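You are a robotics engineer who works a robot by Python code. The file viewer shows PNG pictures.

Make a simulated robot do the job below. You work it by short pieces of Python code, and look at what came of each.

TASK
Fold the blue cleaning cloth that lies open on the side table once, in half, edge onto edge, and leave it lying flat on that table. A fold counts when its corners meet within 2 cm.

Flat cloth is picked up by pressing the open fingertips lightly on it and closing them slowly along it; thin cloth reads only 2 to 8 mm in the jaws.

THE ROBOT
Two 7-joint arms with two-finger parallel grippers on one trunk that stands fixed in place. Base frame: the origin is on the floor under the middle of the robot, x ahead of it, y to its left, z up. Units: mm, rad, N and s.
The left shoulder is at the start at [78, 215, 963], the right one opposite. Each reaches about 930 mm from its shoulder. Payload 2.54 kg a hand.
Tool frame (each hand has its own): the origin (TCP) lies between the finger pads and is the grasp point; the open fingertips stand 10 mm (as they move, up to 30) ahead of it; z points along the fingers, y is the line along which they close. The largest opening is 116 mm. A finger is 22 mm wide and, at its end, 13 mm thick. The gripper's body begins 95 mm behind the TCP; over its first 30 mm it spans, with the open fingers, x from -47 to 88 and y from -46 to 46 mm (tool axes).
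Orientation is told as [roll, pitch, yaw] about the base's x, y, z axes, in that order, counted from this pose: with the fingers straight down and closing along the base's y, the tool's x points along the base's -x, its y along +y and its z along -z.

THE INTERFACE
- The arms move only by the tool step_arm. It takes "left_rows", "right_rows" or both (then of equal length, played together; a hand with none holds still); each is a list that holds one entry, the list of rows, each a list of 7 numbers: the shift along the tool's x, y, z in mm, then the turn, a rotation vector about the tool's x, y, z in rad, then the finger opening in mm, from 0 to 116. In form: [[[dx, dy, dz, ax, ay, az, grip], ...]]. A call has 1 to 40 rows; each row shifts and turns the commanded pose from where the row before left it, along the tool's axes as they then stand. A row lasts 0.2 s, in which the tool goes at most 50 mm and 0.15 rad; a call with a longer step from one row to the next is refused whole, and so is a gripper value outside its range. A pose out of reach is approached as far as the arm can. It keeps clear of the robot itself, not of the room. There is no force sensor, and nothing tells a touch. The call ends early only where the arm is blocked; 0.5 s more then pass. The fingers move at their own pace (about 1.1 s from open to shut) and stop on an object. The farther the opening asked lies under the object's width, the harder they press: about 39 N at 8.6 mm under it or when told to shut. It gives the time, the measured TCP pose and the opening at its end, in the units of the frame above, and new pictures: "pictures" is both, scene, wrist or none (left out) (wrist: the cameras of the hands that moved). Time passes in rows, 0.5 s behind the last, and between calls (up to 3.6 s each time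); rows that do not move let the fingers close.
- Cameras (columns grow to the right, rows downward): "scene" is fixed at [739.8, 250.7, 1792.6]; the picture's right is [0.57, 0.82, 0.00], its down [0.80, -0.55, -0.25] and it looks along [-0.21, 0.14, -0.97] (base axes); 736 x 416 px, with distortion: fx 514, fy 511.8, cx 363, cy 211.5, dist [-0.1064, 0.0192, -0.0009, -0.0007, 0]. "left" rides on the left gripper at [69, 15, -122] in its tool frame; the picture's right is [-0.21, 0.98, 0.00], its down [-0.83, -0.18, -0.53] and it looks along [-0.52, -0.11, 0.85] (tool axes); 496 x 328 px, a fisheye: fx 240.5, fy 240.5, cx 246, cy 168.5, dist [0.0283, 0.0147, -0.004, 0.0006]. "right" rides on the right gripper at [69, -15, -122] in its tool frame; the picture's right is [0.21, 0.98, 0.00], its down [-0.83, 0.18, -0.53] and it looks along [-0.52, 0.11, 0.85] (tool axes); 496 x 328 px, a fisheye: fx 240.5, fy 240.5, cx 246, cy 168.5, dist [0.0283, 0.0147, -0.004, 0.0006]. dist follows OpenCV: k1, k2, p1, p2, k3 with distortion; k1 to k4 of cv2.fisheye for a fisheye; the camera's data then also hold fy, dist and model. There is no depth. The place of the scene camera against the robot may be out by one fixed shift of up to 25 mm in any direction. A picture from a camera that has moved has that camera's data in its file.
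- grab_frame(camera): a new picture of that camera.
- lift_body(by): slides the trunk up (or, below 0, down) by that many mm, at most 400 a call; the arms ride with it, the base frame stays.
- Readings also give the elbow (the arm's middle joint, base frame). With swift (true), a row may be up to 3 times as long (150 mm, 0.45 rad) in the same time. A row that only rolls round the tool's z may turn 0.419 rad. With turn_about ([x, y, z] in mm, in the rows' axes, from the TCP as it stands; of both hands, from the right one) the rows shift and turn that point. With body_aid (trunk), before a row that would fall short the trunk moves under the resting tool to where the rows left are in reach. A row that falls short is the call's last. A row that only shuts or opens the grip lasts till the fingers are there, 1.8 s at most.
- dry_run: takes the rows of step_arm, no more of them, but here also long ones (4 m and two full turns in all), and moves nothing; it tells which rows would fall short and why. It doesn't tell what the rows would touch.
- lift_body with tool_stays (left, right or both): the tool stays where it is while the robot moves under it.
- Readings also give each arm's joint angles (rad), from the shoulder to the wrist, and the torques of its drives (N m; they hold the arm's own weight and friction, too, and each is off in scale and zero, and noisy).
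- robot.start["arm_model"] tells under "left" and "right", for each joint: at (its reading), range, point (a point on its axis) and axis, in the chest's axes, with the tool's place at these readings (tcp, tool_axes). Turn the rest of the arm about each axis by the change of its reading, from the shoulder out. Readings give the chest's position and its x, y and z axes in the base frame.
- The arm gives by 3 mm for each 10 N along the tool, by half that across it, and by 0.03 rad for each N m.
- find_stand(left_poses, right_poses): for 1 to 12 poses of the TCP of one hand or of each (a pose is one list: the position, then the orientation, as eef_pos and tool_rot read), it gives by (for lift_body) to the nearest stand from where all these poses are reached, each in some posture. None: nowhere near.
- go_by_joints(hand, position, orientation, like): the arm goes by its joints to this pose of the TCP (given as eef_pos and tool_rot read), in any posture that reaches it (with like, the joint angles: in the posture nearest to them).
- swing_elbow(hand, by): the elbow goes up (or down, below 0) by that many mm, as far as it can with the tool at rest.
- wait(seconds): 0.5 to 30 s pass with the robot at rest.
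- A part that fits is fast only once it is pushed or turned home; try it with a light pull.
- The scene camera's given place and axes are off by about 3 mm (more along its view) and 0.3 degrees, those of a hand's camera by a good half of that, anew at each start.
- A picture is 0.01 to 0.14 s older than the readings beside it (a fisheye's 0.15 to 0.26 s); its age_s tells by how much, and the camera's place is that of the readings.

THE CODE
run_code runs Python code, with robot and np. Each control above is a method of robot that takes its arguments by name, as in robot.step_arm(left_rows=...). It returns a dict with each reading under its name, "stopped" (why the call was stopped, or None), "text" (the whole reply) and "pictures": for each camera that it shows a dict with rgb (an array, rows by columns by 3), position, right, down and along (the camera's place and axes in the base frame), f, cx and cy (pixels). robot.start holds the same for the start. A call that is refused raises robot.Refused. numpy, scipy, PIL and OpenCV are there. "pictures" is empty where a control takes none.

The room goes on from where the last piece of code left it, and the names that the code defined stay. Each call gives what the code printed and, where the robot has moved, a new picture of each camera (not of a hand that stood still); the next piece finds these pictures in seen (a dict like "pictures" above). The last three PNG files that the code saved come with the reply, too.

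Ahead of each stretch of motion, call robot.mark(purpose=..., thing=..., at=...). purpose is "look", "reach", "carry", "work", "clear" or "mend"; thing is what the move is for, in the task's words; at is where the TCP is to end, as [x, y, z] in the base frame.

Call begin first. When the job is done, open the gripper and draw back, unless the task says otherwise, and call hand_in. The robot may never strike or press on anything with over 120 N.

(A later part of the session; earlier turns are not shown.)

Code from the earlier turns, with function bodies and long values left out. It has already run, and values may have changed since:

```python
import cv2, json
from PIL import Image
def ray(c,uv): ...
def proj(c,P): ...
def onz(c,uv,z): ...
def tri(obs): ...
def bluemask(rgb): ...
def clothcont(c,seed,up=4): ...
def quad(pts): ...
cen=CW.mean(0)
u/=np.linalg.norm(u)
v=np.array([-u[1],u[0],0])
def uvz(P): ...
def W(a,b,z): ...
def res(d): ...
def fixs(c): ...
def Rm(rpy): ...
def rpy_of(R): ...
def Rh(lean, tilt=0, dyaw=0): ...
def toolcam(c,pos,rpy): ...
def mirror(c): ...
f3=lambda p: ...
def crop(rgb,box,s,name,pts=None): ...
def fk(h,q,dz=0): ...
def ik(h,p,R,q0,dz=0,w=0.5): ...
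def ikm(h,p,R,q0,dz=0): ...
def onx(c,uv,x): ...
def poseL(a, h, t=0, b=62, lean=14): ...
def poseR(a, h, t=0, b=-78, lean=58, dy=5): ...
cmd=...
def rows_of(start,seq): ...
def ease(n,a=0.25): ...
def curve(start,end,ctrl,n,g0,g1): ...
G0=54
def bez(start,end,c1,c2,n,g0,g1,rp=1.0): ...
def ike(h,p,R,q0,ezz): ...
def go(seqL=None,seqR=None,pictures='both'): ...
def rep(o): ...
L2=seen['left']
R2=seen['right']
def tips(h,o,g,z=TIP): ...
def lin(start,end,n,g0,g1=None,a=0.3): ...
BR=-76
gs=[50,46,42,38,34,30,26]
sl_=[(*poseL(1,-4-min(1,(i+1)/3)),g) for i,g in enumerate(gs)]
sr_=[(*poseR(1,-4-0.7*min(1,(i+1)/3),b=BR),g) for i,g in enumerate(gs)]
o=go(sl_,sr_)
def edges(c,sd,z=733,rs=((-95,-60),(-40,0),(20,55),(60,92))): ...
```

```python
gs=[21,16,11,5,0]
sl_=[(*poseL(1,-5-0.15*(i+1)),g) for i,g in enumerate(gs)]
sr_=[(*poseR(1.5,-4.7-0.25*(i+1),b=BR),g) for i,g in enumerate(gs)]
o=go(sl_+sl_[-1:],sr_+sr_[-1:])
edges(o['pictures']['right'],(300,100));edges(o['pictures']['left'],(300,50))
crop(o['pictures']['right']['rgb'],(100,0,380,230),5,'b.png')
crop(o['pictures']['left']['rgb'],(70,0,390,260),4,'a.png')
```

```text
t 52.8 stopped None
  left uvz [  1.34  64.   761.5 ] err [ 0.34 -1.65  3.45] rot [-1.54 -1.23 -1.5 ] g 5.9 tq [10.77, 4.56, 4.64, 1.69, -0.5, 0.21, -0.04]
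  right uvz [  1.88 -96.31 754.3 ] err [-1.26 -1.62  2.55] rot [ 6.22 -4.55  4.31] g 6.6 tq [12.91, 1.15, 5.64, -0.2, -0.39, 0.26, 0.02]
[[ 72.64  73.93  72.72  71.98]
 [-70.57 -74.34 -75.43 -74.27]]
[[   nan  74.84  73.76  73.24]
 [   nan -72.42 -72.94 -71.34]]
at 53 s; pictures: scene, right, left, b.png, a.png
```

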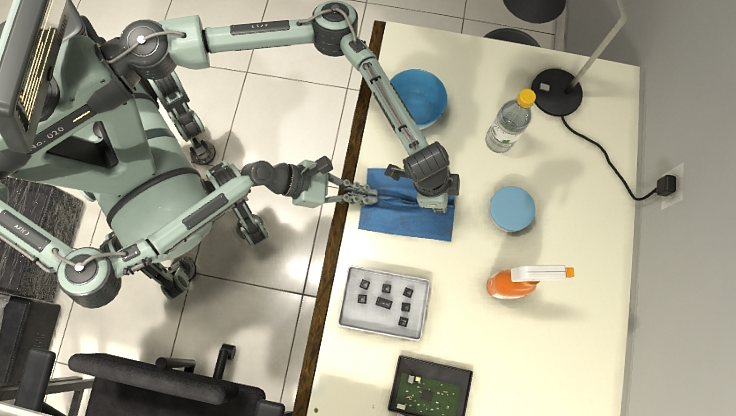

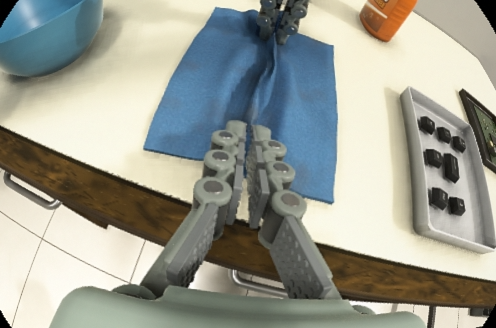

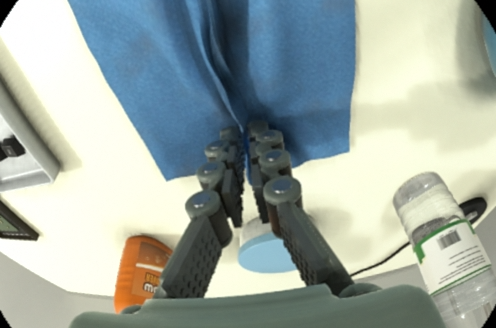

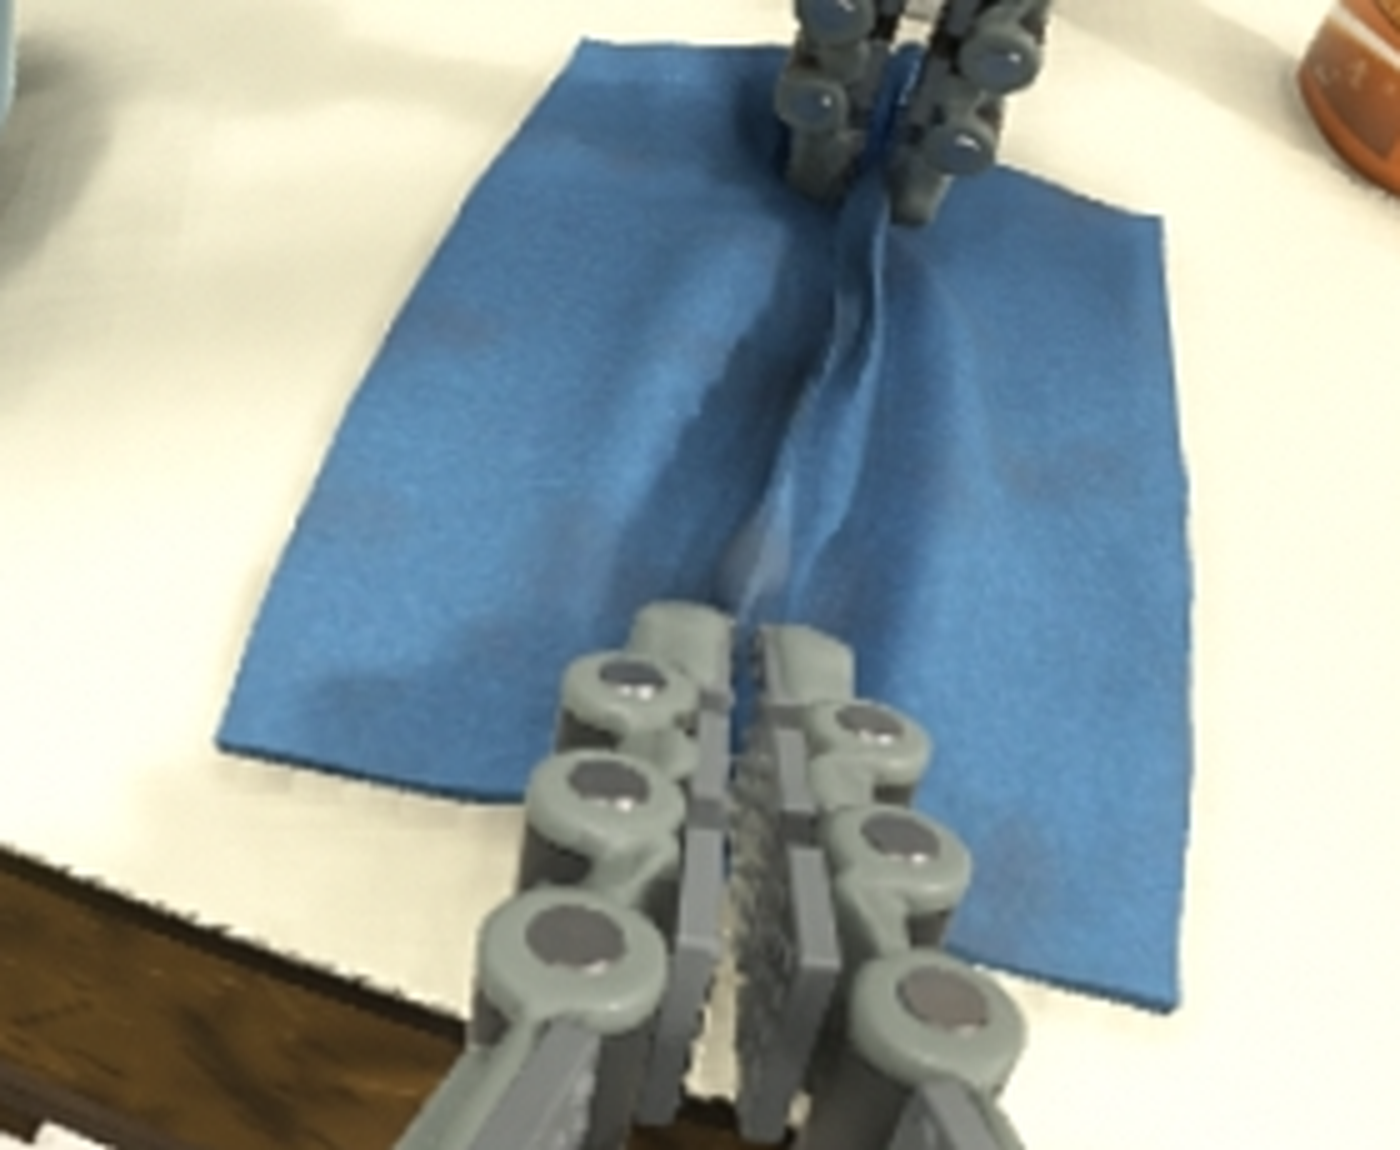

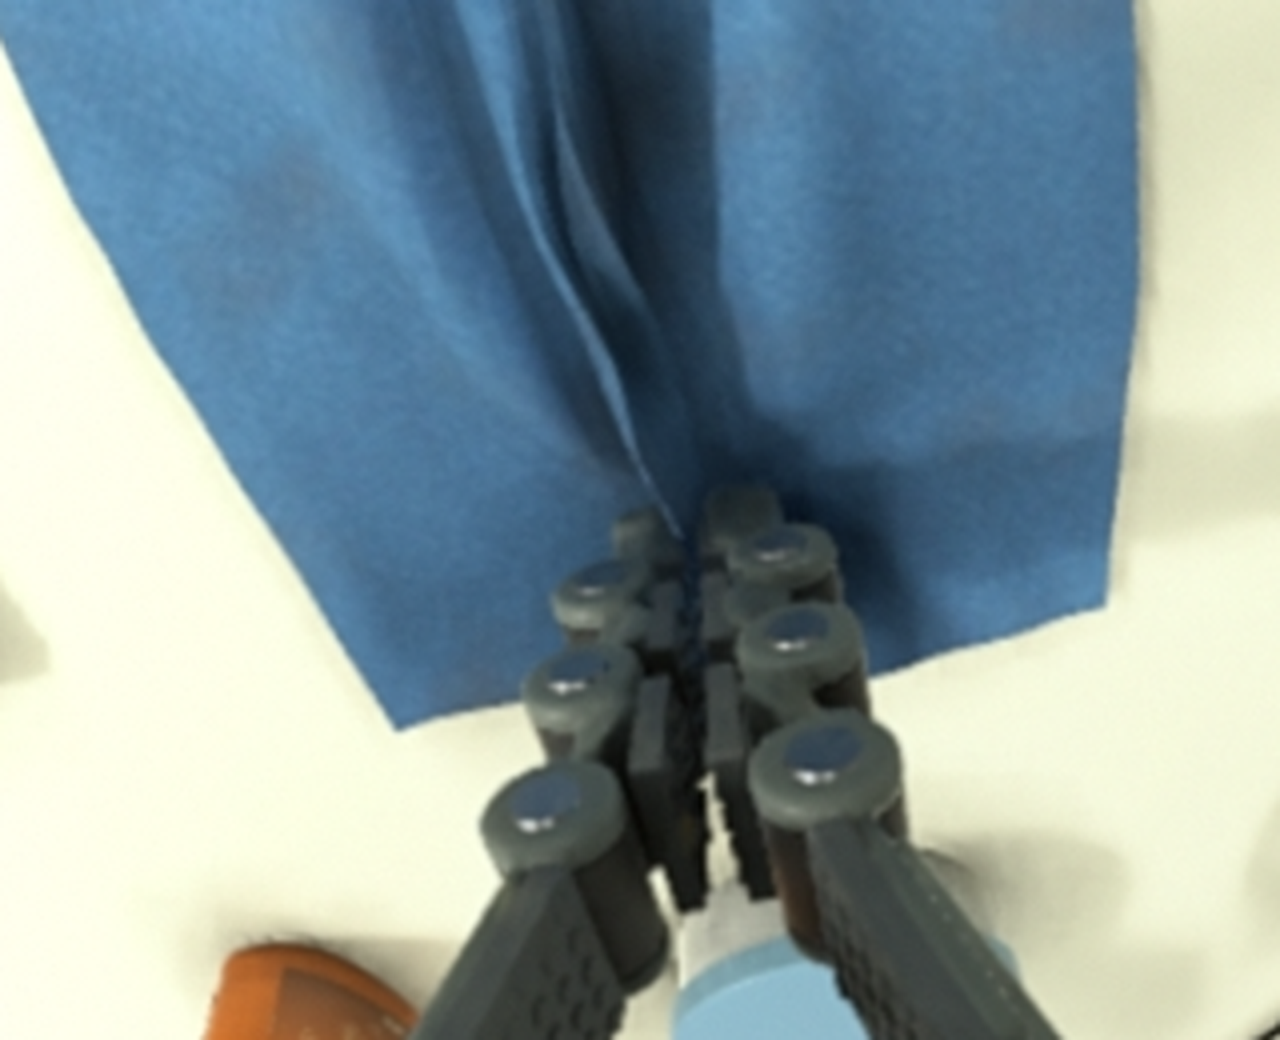

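```python
robot.mark(purpose='work',thing='blue cleaning cloth',at=[float(x) for x in poseL(1,86)[0]])
o=go(lin(cmd['left'],poseL(1,86),10,0),lin(cmd['right'],poseR(1.5,86,b=BR),10,0))
crop(o['pictures']['right']['rgb'],(120,0,380,260),4,'b.png')
crop(o['pictures']['left']['rgb'],(120,0,380,260),4,'a.png')
crop(o['pictures']['scene']['rgb'],(290,135,480,265),6,'c.png')
```

```text
t 55.5 stopped None
  left uvz [  0.28  65.07 850.9 ] err [-0.72 -0.59  1.1 ] rot [-1.76  1.55 -2.01] g 0.0 tq [13.33, 1.43, 5.58, 2.14, -0.46, 0.55, -0.01]
  right uvz [  1.08 -96.61 845.1 ] err [-2.06 -1.92  1.4 ] rot [ 0.75 -1.86  1.61] g 2.6 tq [15.01, 3.81, 8.16, -1.67, -1.33, -0.29, 0.11]
at 56 s; pictures: scene, right, left, b.png, a.png, c.png
```

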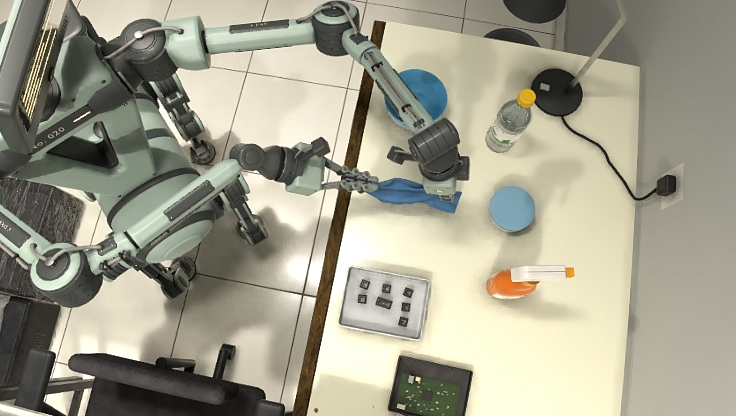

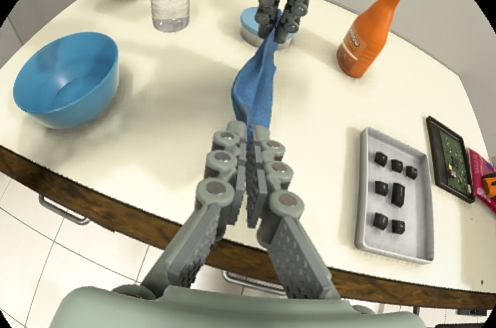

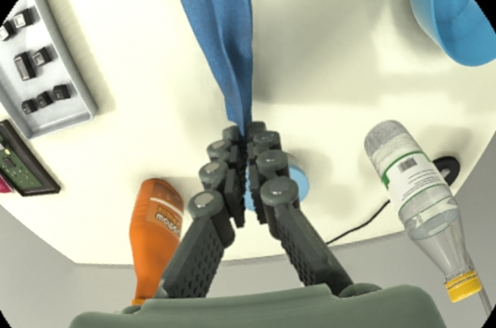

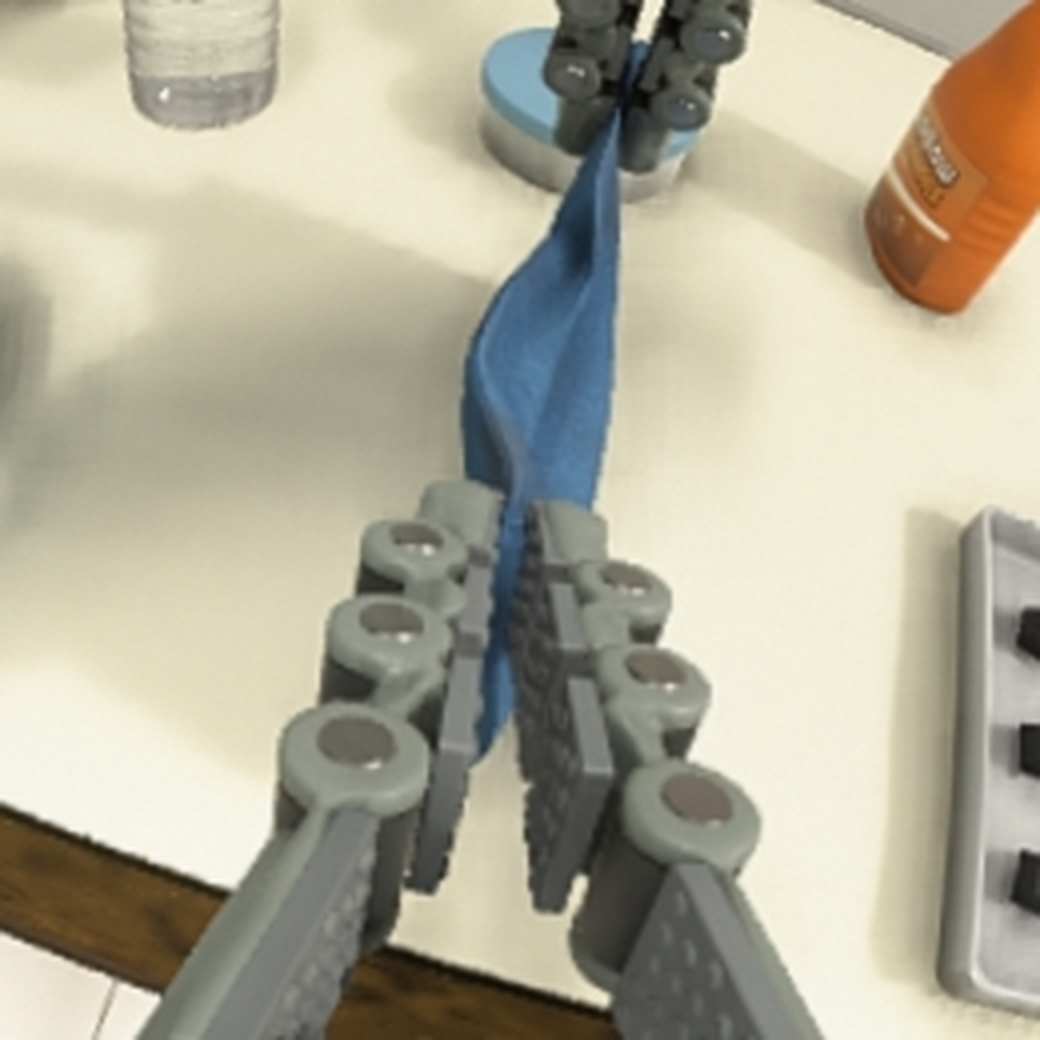

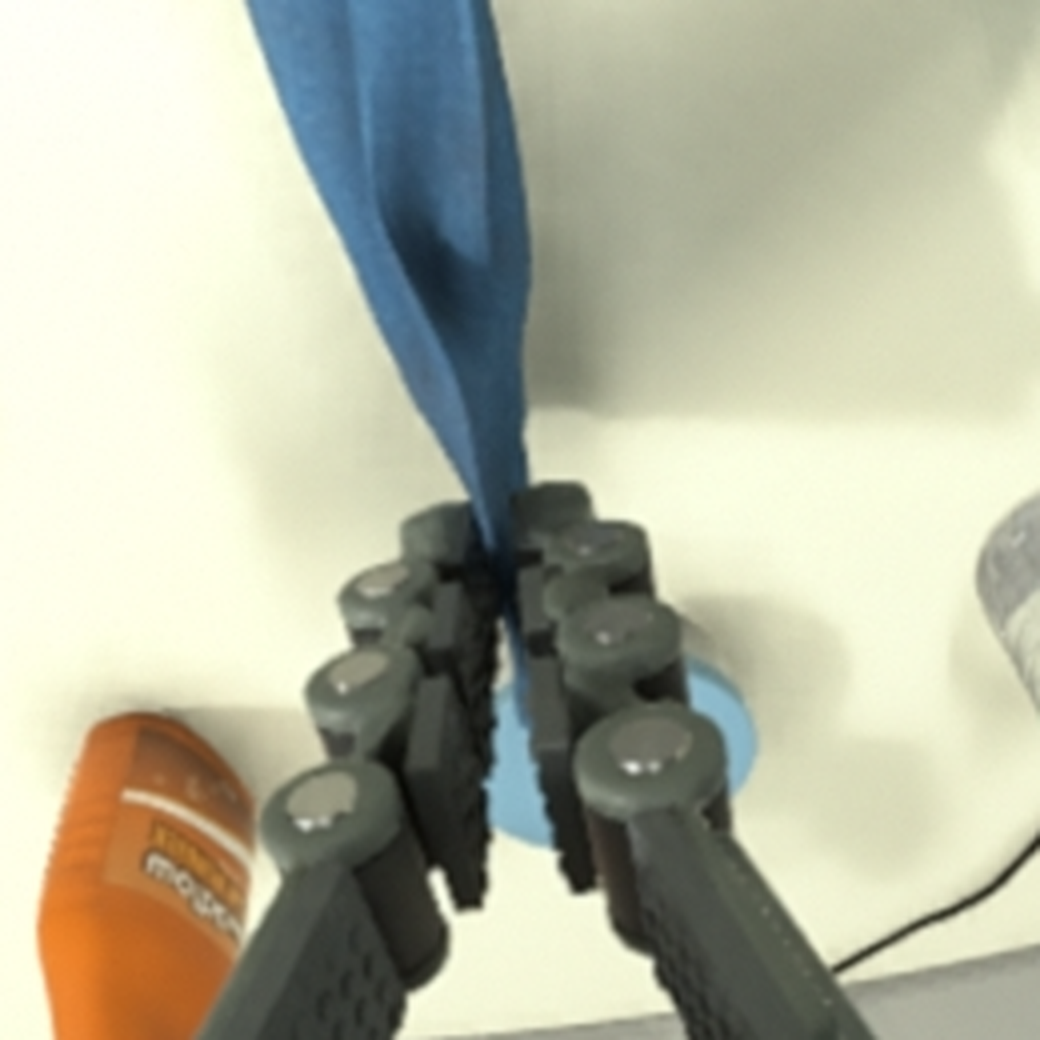

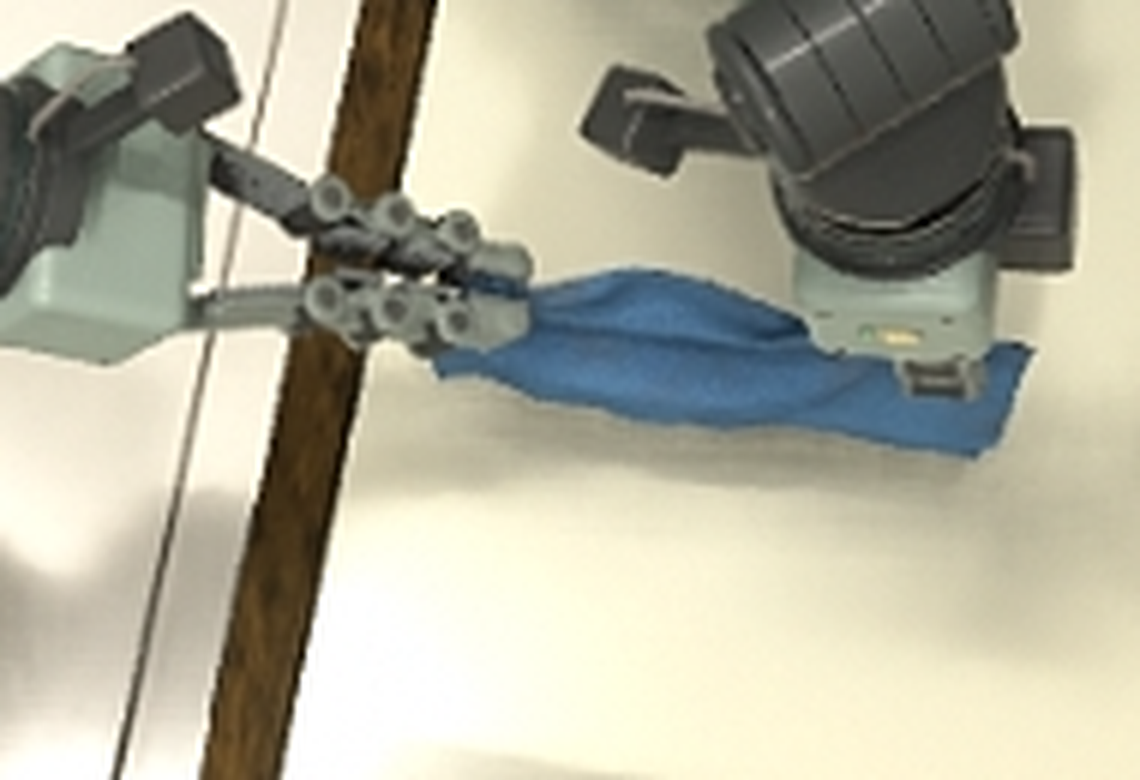

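```python
from scipy.interpolate import PchipInterpolator
key=np.array([(0,86,0),(11,85,-2),(25,76,-7),(41,61,-15),(56,45,-24),(70,30,-33),(80,21,-39),(88,17,-42)],float)
d=np.r_[0,np.cumsum(np.linalg.norm(np.diff(key[:,:2],axis=0),axis=1))];f=PchipInterpolator(d/d[-1],key)
ss=np.clip(ease(16,0.2),0,1)
sl_=[(*poseL(f(s)[0]+1,f(s)[1],f(s)[2],b=62+2.5*min(1,s*4)),0) for s in ss]
sr_=[(*poseR(f(s)[0]+1.5,f(s)[1],f(s)[2],b=BR-1.5*min(1,s*4)),0) for s in ss]
def lowest(p,R,g):
    pts=[[x,s*(g/2+y),z] for x in(-12,12) for s in(-1,1) for y,z in((13,29),(21,0),(23,-50))]+[[x,y,z] for x in(-47,47) for y in(-46,46) for z in(-95,-125)]
    P=uvz(p+np.array(pts)@R.T);return P[np.argsort(P[:,2])[:2]]
print(lowest(*sl_[-1]),lowest(*sr_[-1]))
dr=robot.dry_run(left_rows=[rows_of(cmd['left'],sl_)],right_rows=[rows_of(cmd['right'],sr_)])['text'];print(dr)
if 'every row' in dr:
    robot.mark(purpose='work',thing='blue cleaning cloth',at=[float(x) for x in sl_[-1][0]])
    o=go(sl_,sr_)
    crop(o['pictures']['right']['rgb'],(60,0,380,260),4,'b.png')
    crop(o['pictures']['left']['rgb'],(120,0,440,260),4,'a.png')
    crop(o['pictures']['scene']['rgb'],(290,150,480,300),6,'c.png')
```

```text
[[ 98.5   63.53 741.12]
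 [102.38  86.82 745.44]] [[ 155.14 -197.25  738.24]
 [  98.59  -76.89  740.67]]
every row is in reach
t 63.0 stopped None
  left uvz [110.12  67.45 775.4 ] err [ 0.51 -0.7   2.51] rot [0.36 2.58 7.64] g 0.9 tq [21.44, 1.01, 0.74, 2.12, -1.12, -0.43, 0.02]
  right uvz [105.89 -97.59 767.5 ] err [-1.35 -1.39  0.24] rot [-2.   -3.8  -4.06] g 4.0 tq [18.5, -1.8, 8.97, 1.87, -0.43, -1.27, 0.11]
at 63 s; pictures: scene, right, left, b.png, a.png, c.png
```

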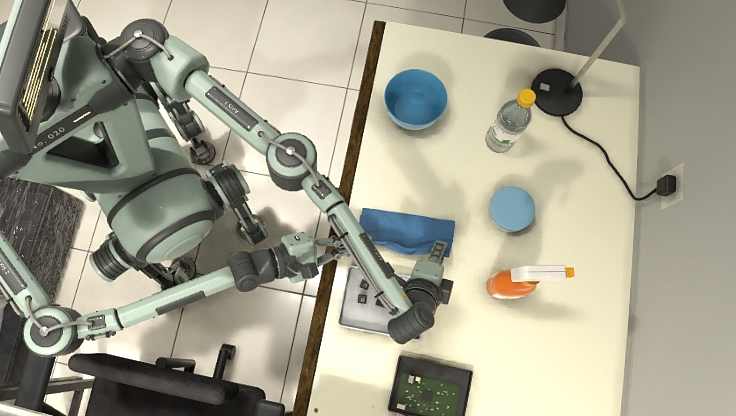

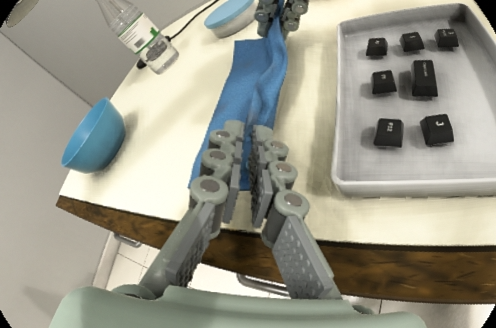

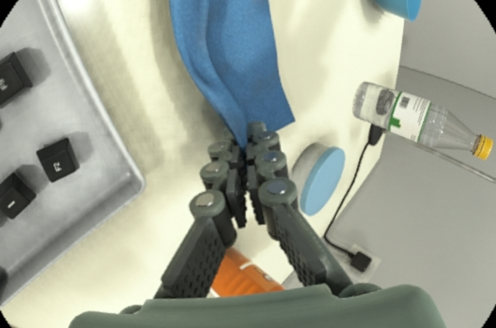

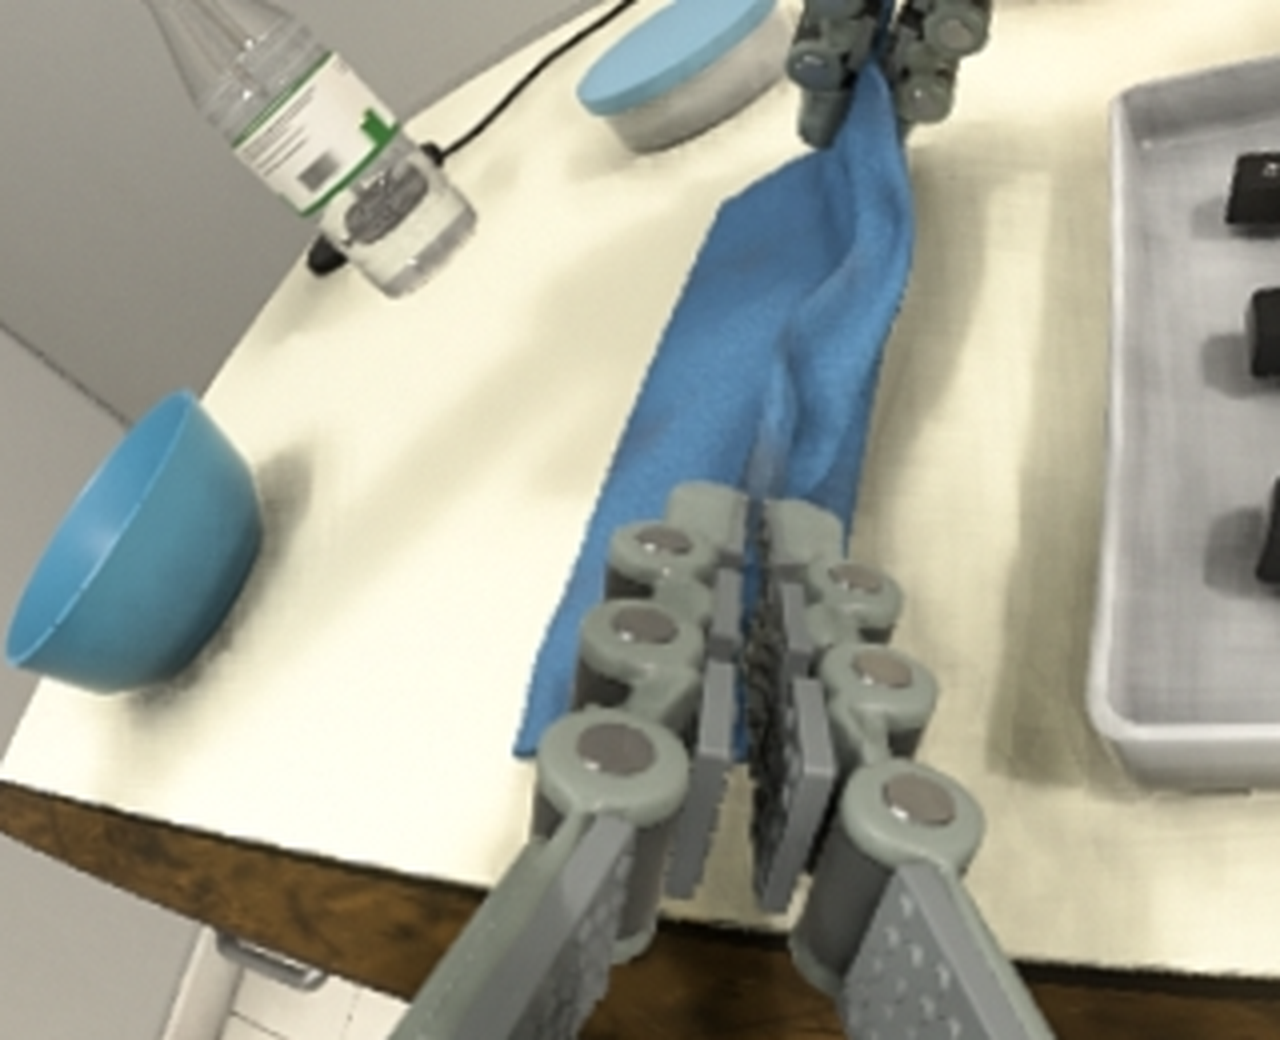

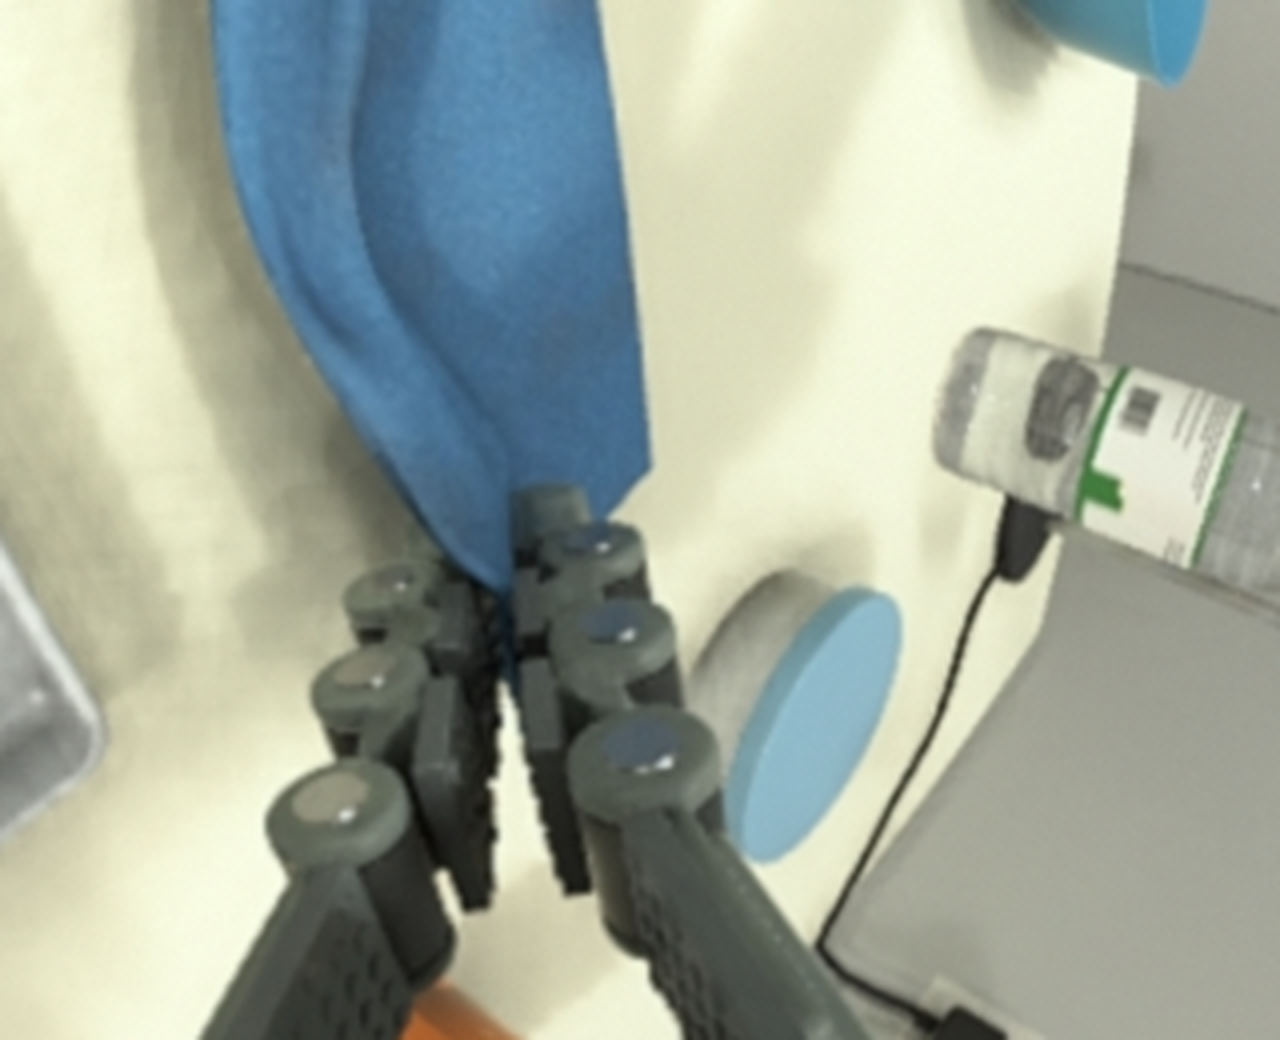

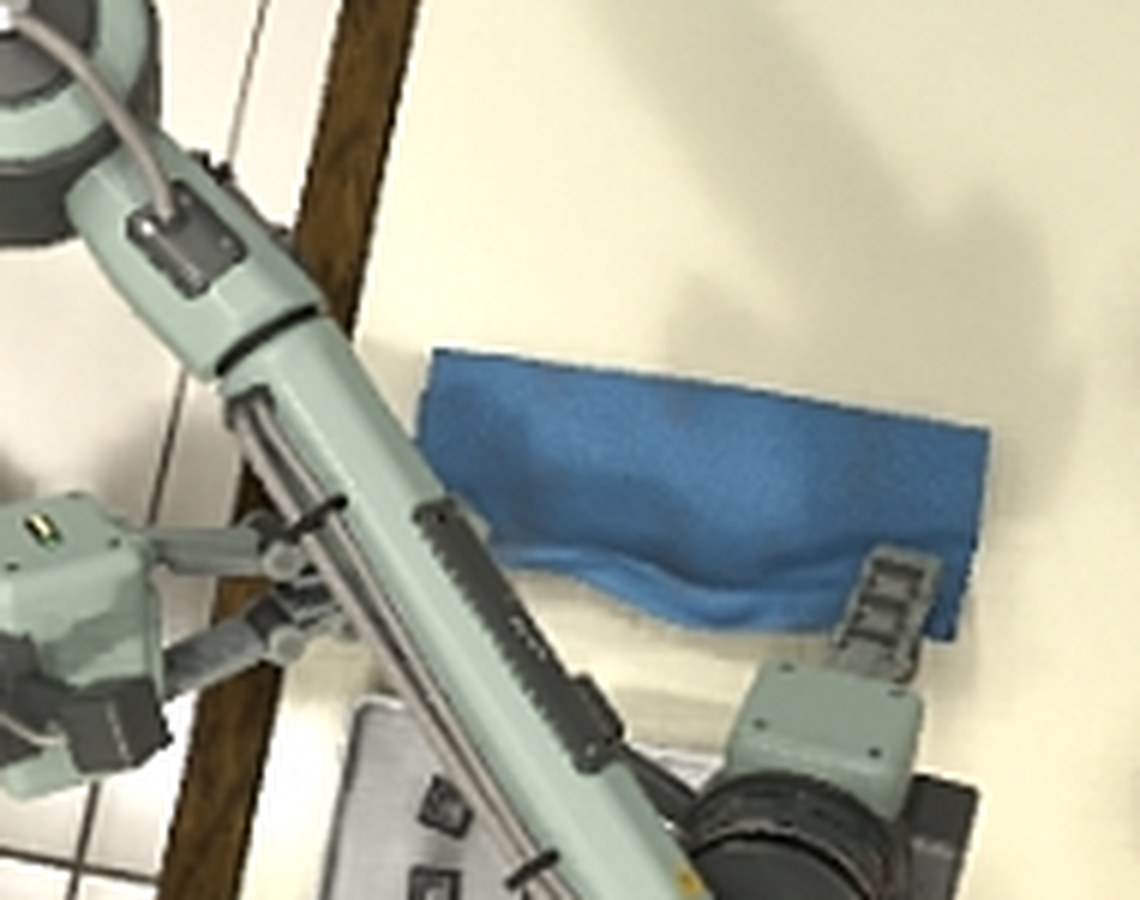

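```python
def ortho(c,z=734,ur=(-30,170),vr=(-140,140),s=4):
    aa,bb=np.meshgrid(np.arange(ur[0],ur[1],1/s),np.arange(vr[0],vr[1],1/s),indexing='ij')
    P=cen+aa[...,None]*u+bb[...,None]*v;P[...,2]=z
    m=proj(c,P.reshape(-1,3)).reshape(*aa.shape,2).astype(np.float32)
    im=cv2.remap(c['rgb'],m[...,0],m[...,1],cv2.INTER_CUBIC)
    for a in range(0,ur[1],20):
        if a>ur[0]:
            y=int((a-ur[0])*s);cv2.line(im,(0,y),(14,y),(255,0,0),1);cv2.putText(im,str(a),(16,y+4),0,0.4,(255,0,0))
    for b in range(-120,vr[1],20):
        x=int((b-vr[0])*s);cv2.line(im,(x,0),(x,14),(255,0,0),1);cv2.putText(im,str(b),(x-10,26),0,0.4,(255,0,0))
    return im
Image.fromarray(ortho(fixs(seen['scene']))).save('a.png')
crop(seen['right']['rgb'],(170,0,320,210),7,'b.png')
print(uvz(onz(seen['right'],[(188,188),(240,51)],735)),uvz(onz(seen['left'],[(282.5,116.5)],735)))
print(o['text'])
```

```text
[[ 24.56 -97.07 735.  ]
 [ 30.17 101.19 735.  ]] [[ 32.98  97.76 735.  ]]
clock: 63.0
left_eef_pos: [674.8, 469.3, 775.4]
left_tool_rot: [0.75, -0.179, 0.692]
left_gripper_width: 0.9
left_joint angles: [1.522, 0.353, -1.475, 0.384, 0.791, -1.922, 0.667]
left_joint torques: [21.44, 1.01, 0.74, 2.12, -1.12, -0.43, 0.02]
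left_elbow: [412.1, 320.2, 946.9]
right_eef_pos: [562.7, 348.1, 767.5]
right_tool_rot: [-1.091, 0.726, -3.084]
right_gripper_width: 4.0
right_joint angles: [1.429, -0.017, -1.726, 1.353, -2.147, 0.197, 1.281]
right_joint torques: [18.5, -1.8, 8.97, 1.87, -0.43, -1.27, 0.11]
right_elbow: [423.6, -187.9, 909.4]
left joints allow a turn about the tool's z of: [3.665, -2.269]
right joints allow a turn about the tool's z of: [2.793, -5.061]
trunk travel left (down, up): [-200.0, 89.0]
chest position: [48.4, -1.1, 962.0]
chest axes: [[1.0, 0.0, 0.0003], [0.0, 1.0, 0.0001], [-0.0003, -0.0001, 1.0]]
at 63 s; pictures: a.png, b.png
```

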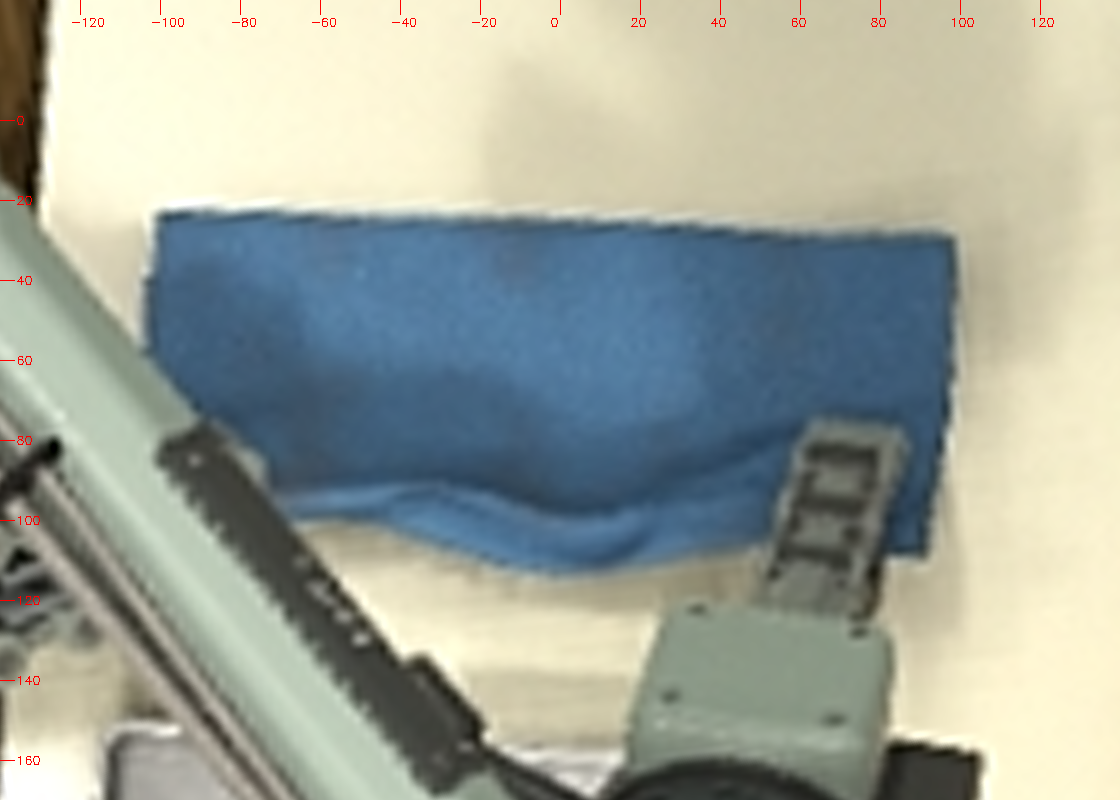

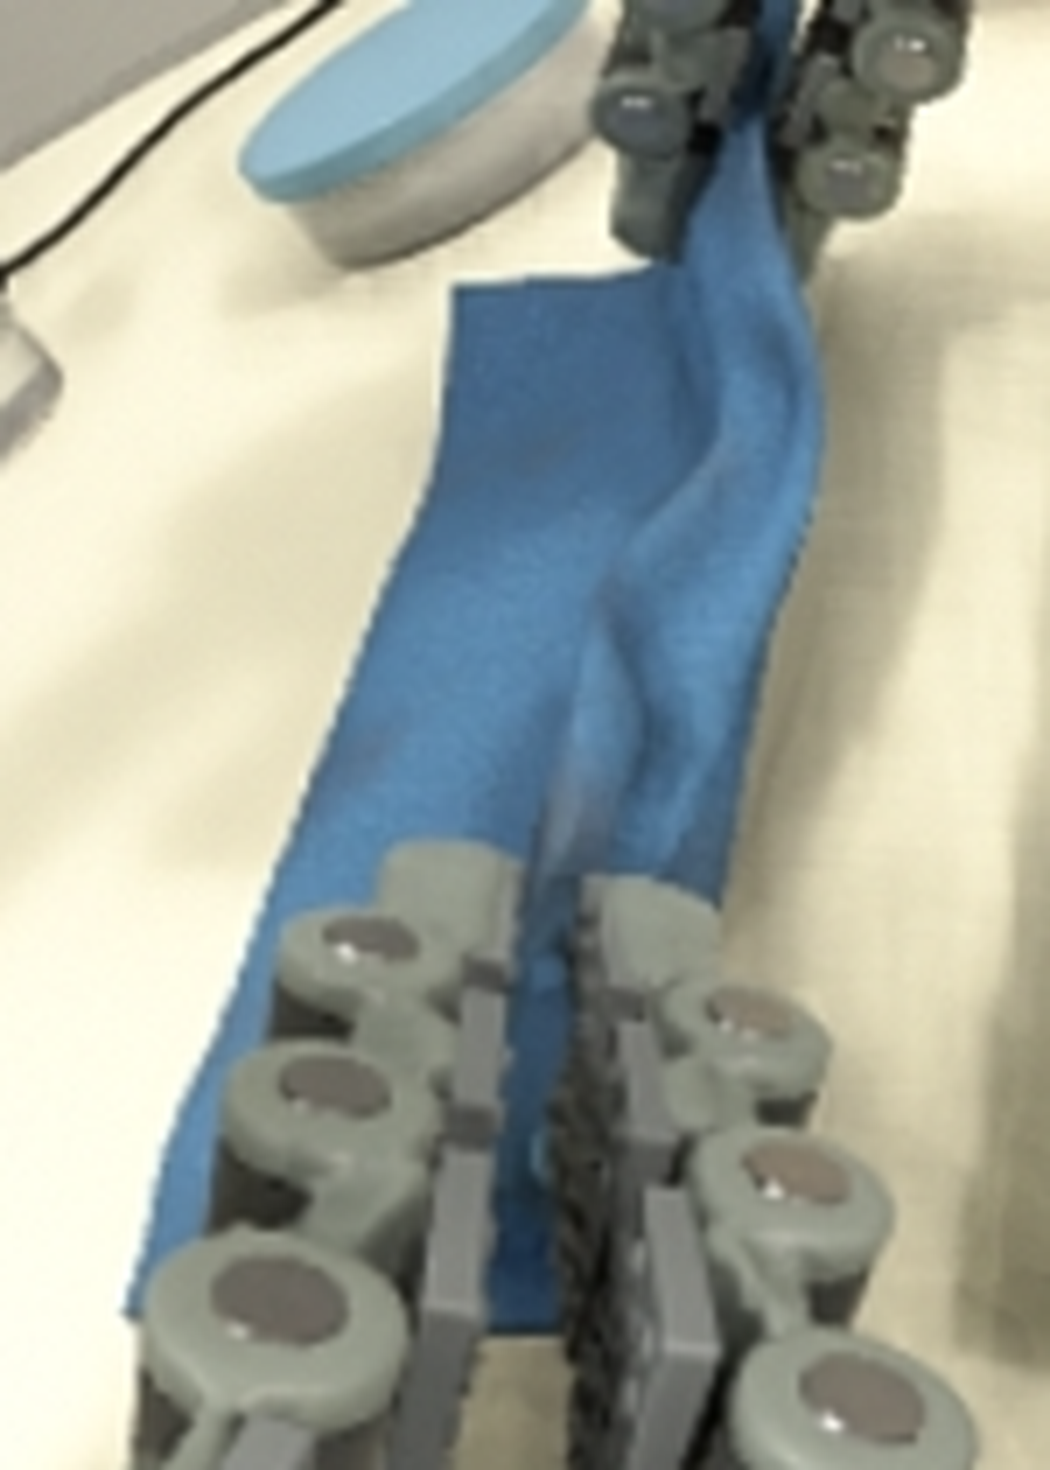

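```python
X,e=tri([(seen['right'],(338.7,25)),(seen['left'],(144,183))]);print(uvz(X),e)
X,e=tri([(seen['right'],(333.7,181)),(R2,(394,236))]);print(uvz(X),e)
keyr=np.array([(88,17,-42,0),(90,19,-42,12),(94,22,-42,22),(102,28,-41,28),(112,39,-38,32),(120,56,-32,36),(120,78,-24,40)],float)
def handpts(p,R,g):
    pts=[[x,s*(g/2+y),z] for x in(-12,12) for s in(-1,1) for y,z in((13,29),(13,15),(21,0),(22,-24),(23,-50),(20,-70))]+[[x,y,z] for x in(-47,0,47) for y in(-46,0,46) for z in(-95,-125)]
    return uvz(p+np.array(pts)@R.T)
def boxd(P,lo,hi): return np.linalg.norm(np.maximum(0,np.maximum(np.array(lo)-P,P-np.array(hi))),axis=1).min()
for k in keyr:
    out=[]
    for p,R in (poseL(k[0]+1,k[1],k[2],b=64.5),poseR(k[0]+1.5,k[1],k[2],b=BR-1.5)):
        P=handpts(p,R,k[3]);out+=[boxd(P,(150,-112,700),(270,60,756)),boxd(P,(-400,-168,600),(400,400,731))]
    print(k,np.array(out))
```

```text
[164.42  49.87 753.78] [0.05114821802202438, 0.05114821802216958]
[ 150.72 -104.86  737.72] [4.245243624818642, 4.245243624818779]
[ 88.  17. -42.   0.] [20.2  10.12 16.39  9.67]
[ 90.  19. -42.  12.] [15.8   8.11 11.44  7.67]
[ 94.  22. -42.  22.] [12.55  7.76  7.26  7.34]
[102.  28. -41.  28.] [ 3.84 12.1   7.67 11.68]
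[112.  39. -38.  32.] [10.5  22.96  3.4  22.52]
[120.  56. -32.  36.] [16.98 41.37 16.12 40.89]
[120.  78. -24.  40.] [41.51 66.36 40.84 65.84]
at 63 s; pictures: none, as the robot has not moved
```

```python
keyr=np.array([(88.5,18,-42,9),(89.5,20,-42,16),(91,23,-42,22),(94,27,-42,26),(98,33,-41,26),(103,41,-40,26),(108,51,-38,26),(111,62,-35,26),(112,72,-32,26),(112,78,-30,26)],float)
sl_=[(*poseL(k[0]+1,k[1],k[2],b=64.5),k[3]) for k in keyr]
sr_=[(*poseR(k[0]+1.5,k[1],k[2],b=BR-1.5),k[3]) for k in keyr]
print([round(boxd(handpts(*x),(154,-112,700),(270,60,756))) for x in sl_],[round(boxd(handpts(*x),(150,-112,700),(270,60,756))) for x in sr_])
dr=robot.dry_run(left_rows=[rows_of(cmd['left'],sl_)],right_rows=[rows_of(cmd['right'],sr_)])['text'];print(dr)
if 'every row' in dr:
    robot.mark(purpose='clear',thing='blue cleaning cloth',at=[float(x) for x in sl_[-1][0]])
    o=go(sl_,sr_)
    crop(o['pictures']['right']['rgb'],(120,20,380,280),4,'b.png')
    crop(o['pictures']['left']['rgb'],(100,0,420,260),4,'a.png')
    Image.fromarray(ortho(fixs(o['pictures']['scene']))).save('c.png')
```

```text
[19, 17, 16, 15, 14, 19, 28, 32, 40, 46] [13, 11, 10, 8, 10, 10, 18, 29, 38, 44]
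every row is in reach
t 69.3 stopped None
  left uvz [128.37  66.98 837.9 ] err [-0.03 -1.18  0.23] rot [-2.52  3.21 -4.94] g 26.0 tq [21.74, -0.61, 1.77, 1.43, -0.99, -0.23, -0.07]
  right uvz [125.62 -98.23 832.3 ] err [-1.65 -2.03  0.73] rot [ 2.06 -3.11 -1.95] g 25.9 tq [18.45, 2.74, 9.36, -1.66, -0.56, -1.1, 0.07]
at 69 s; pictures: scene, right, left, b.png, a.png, c.png
```

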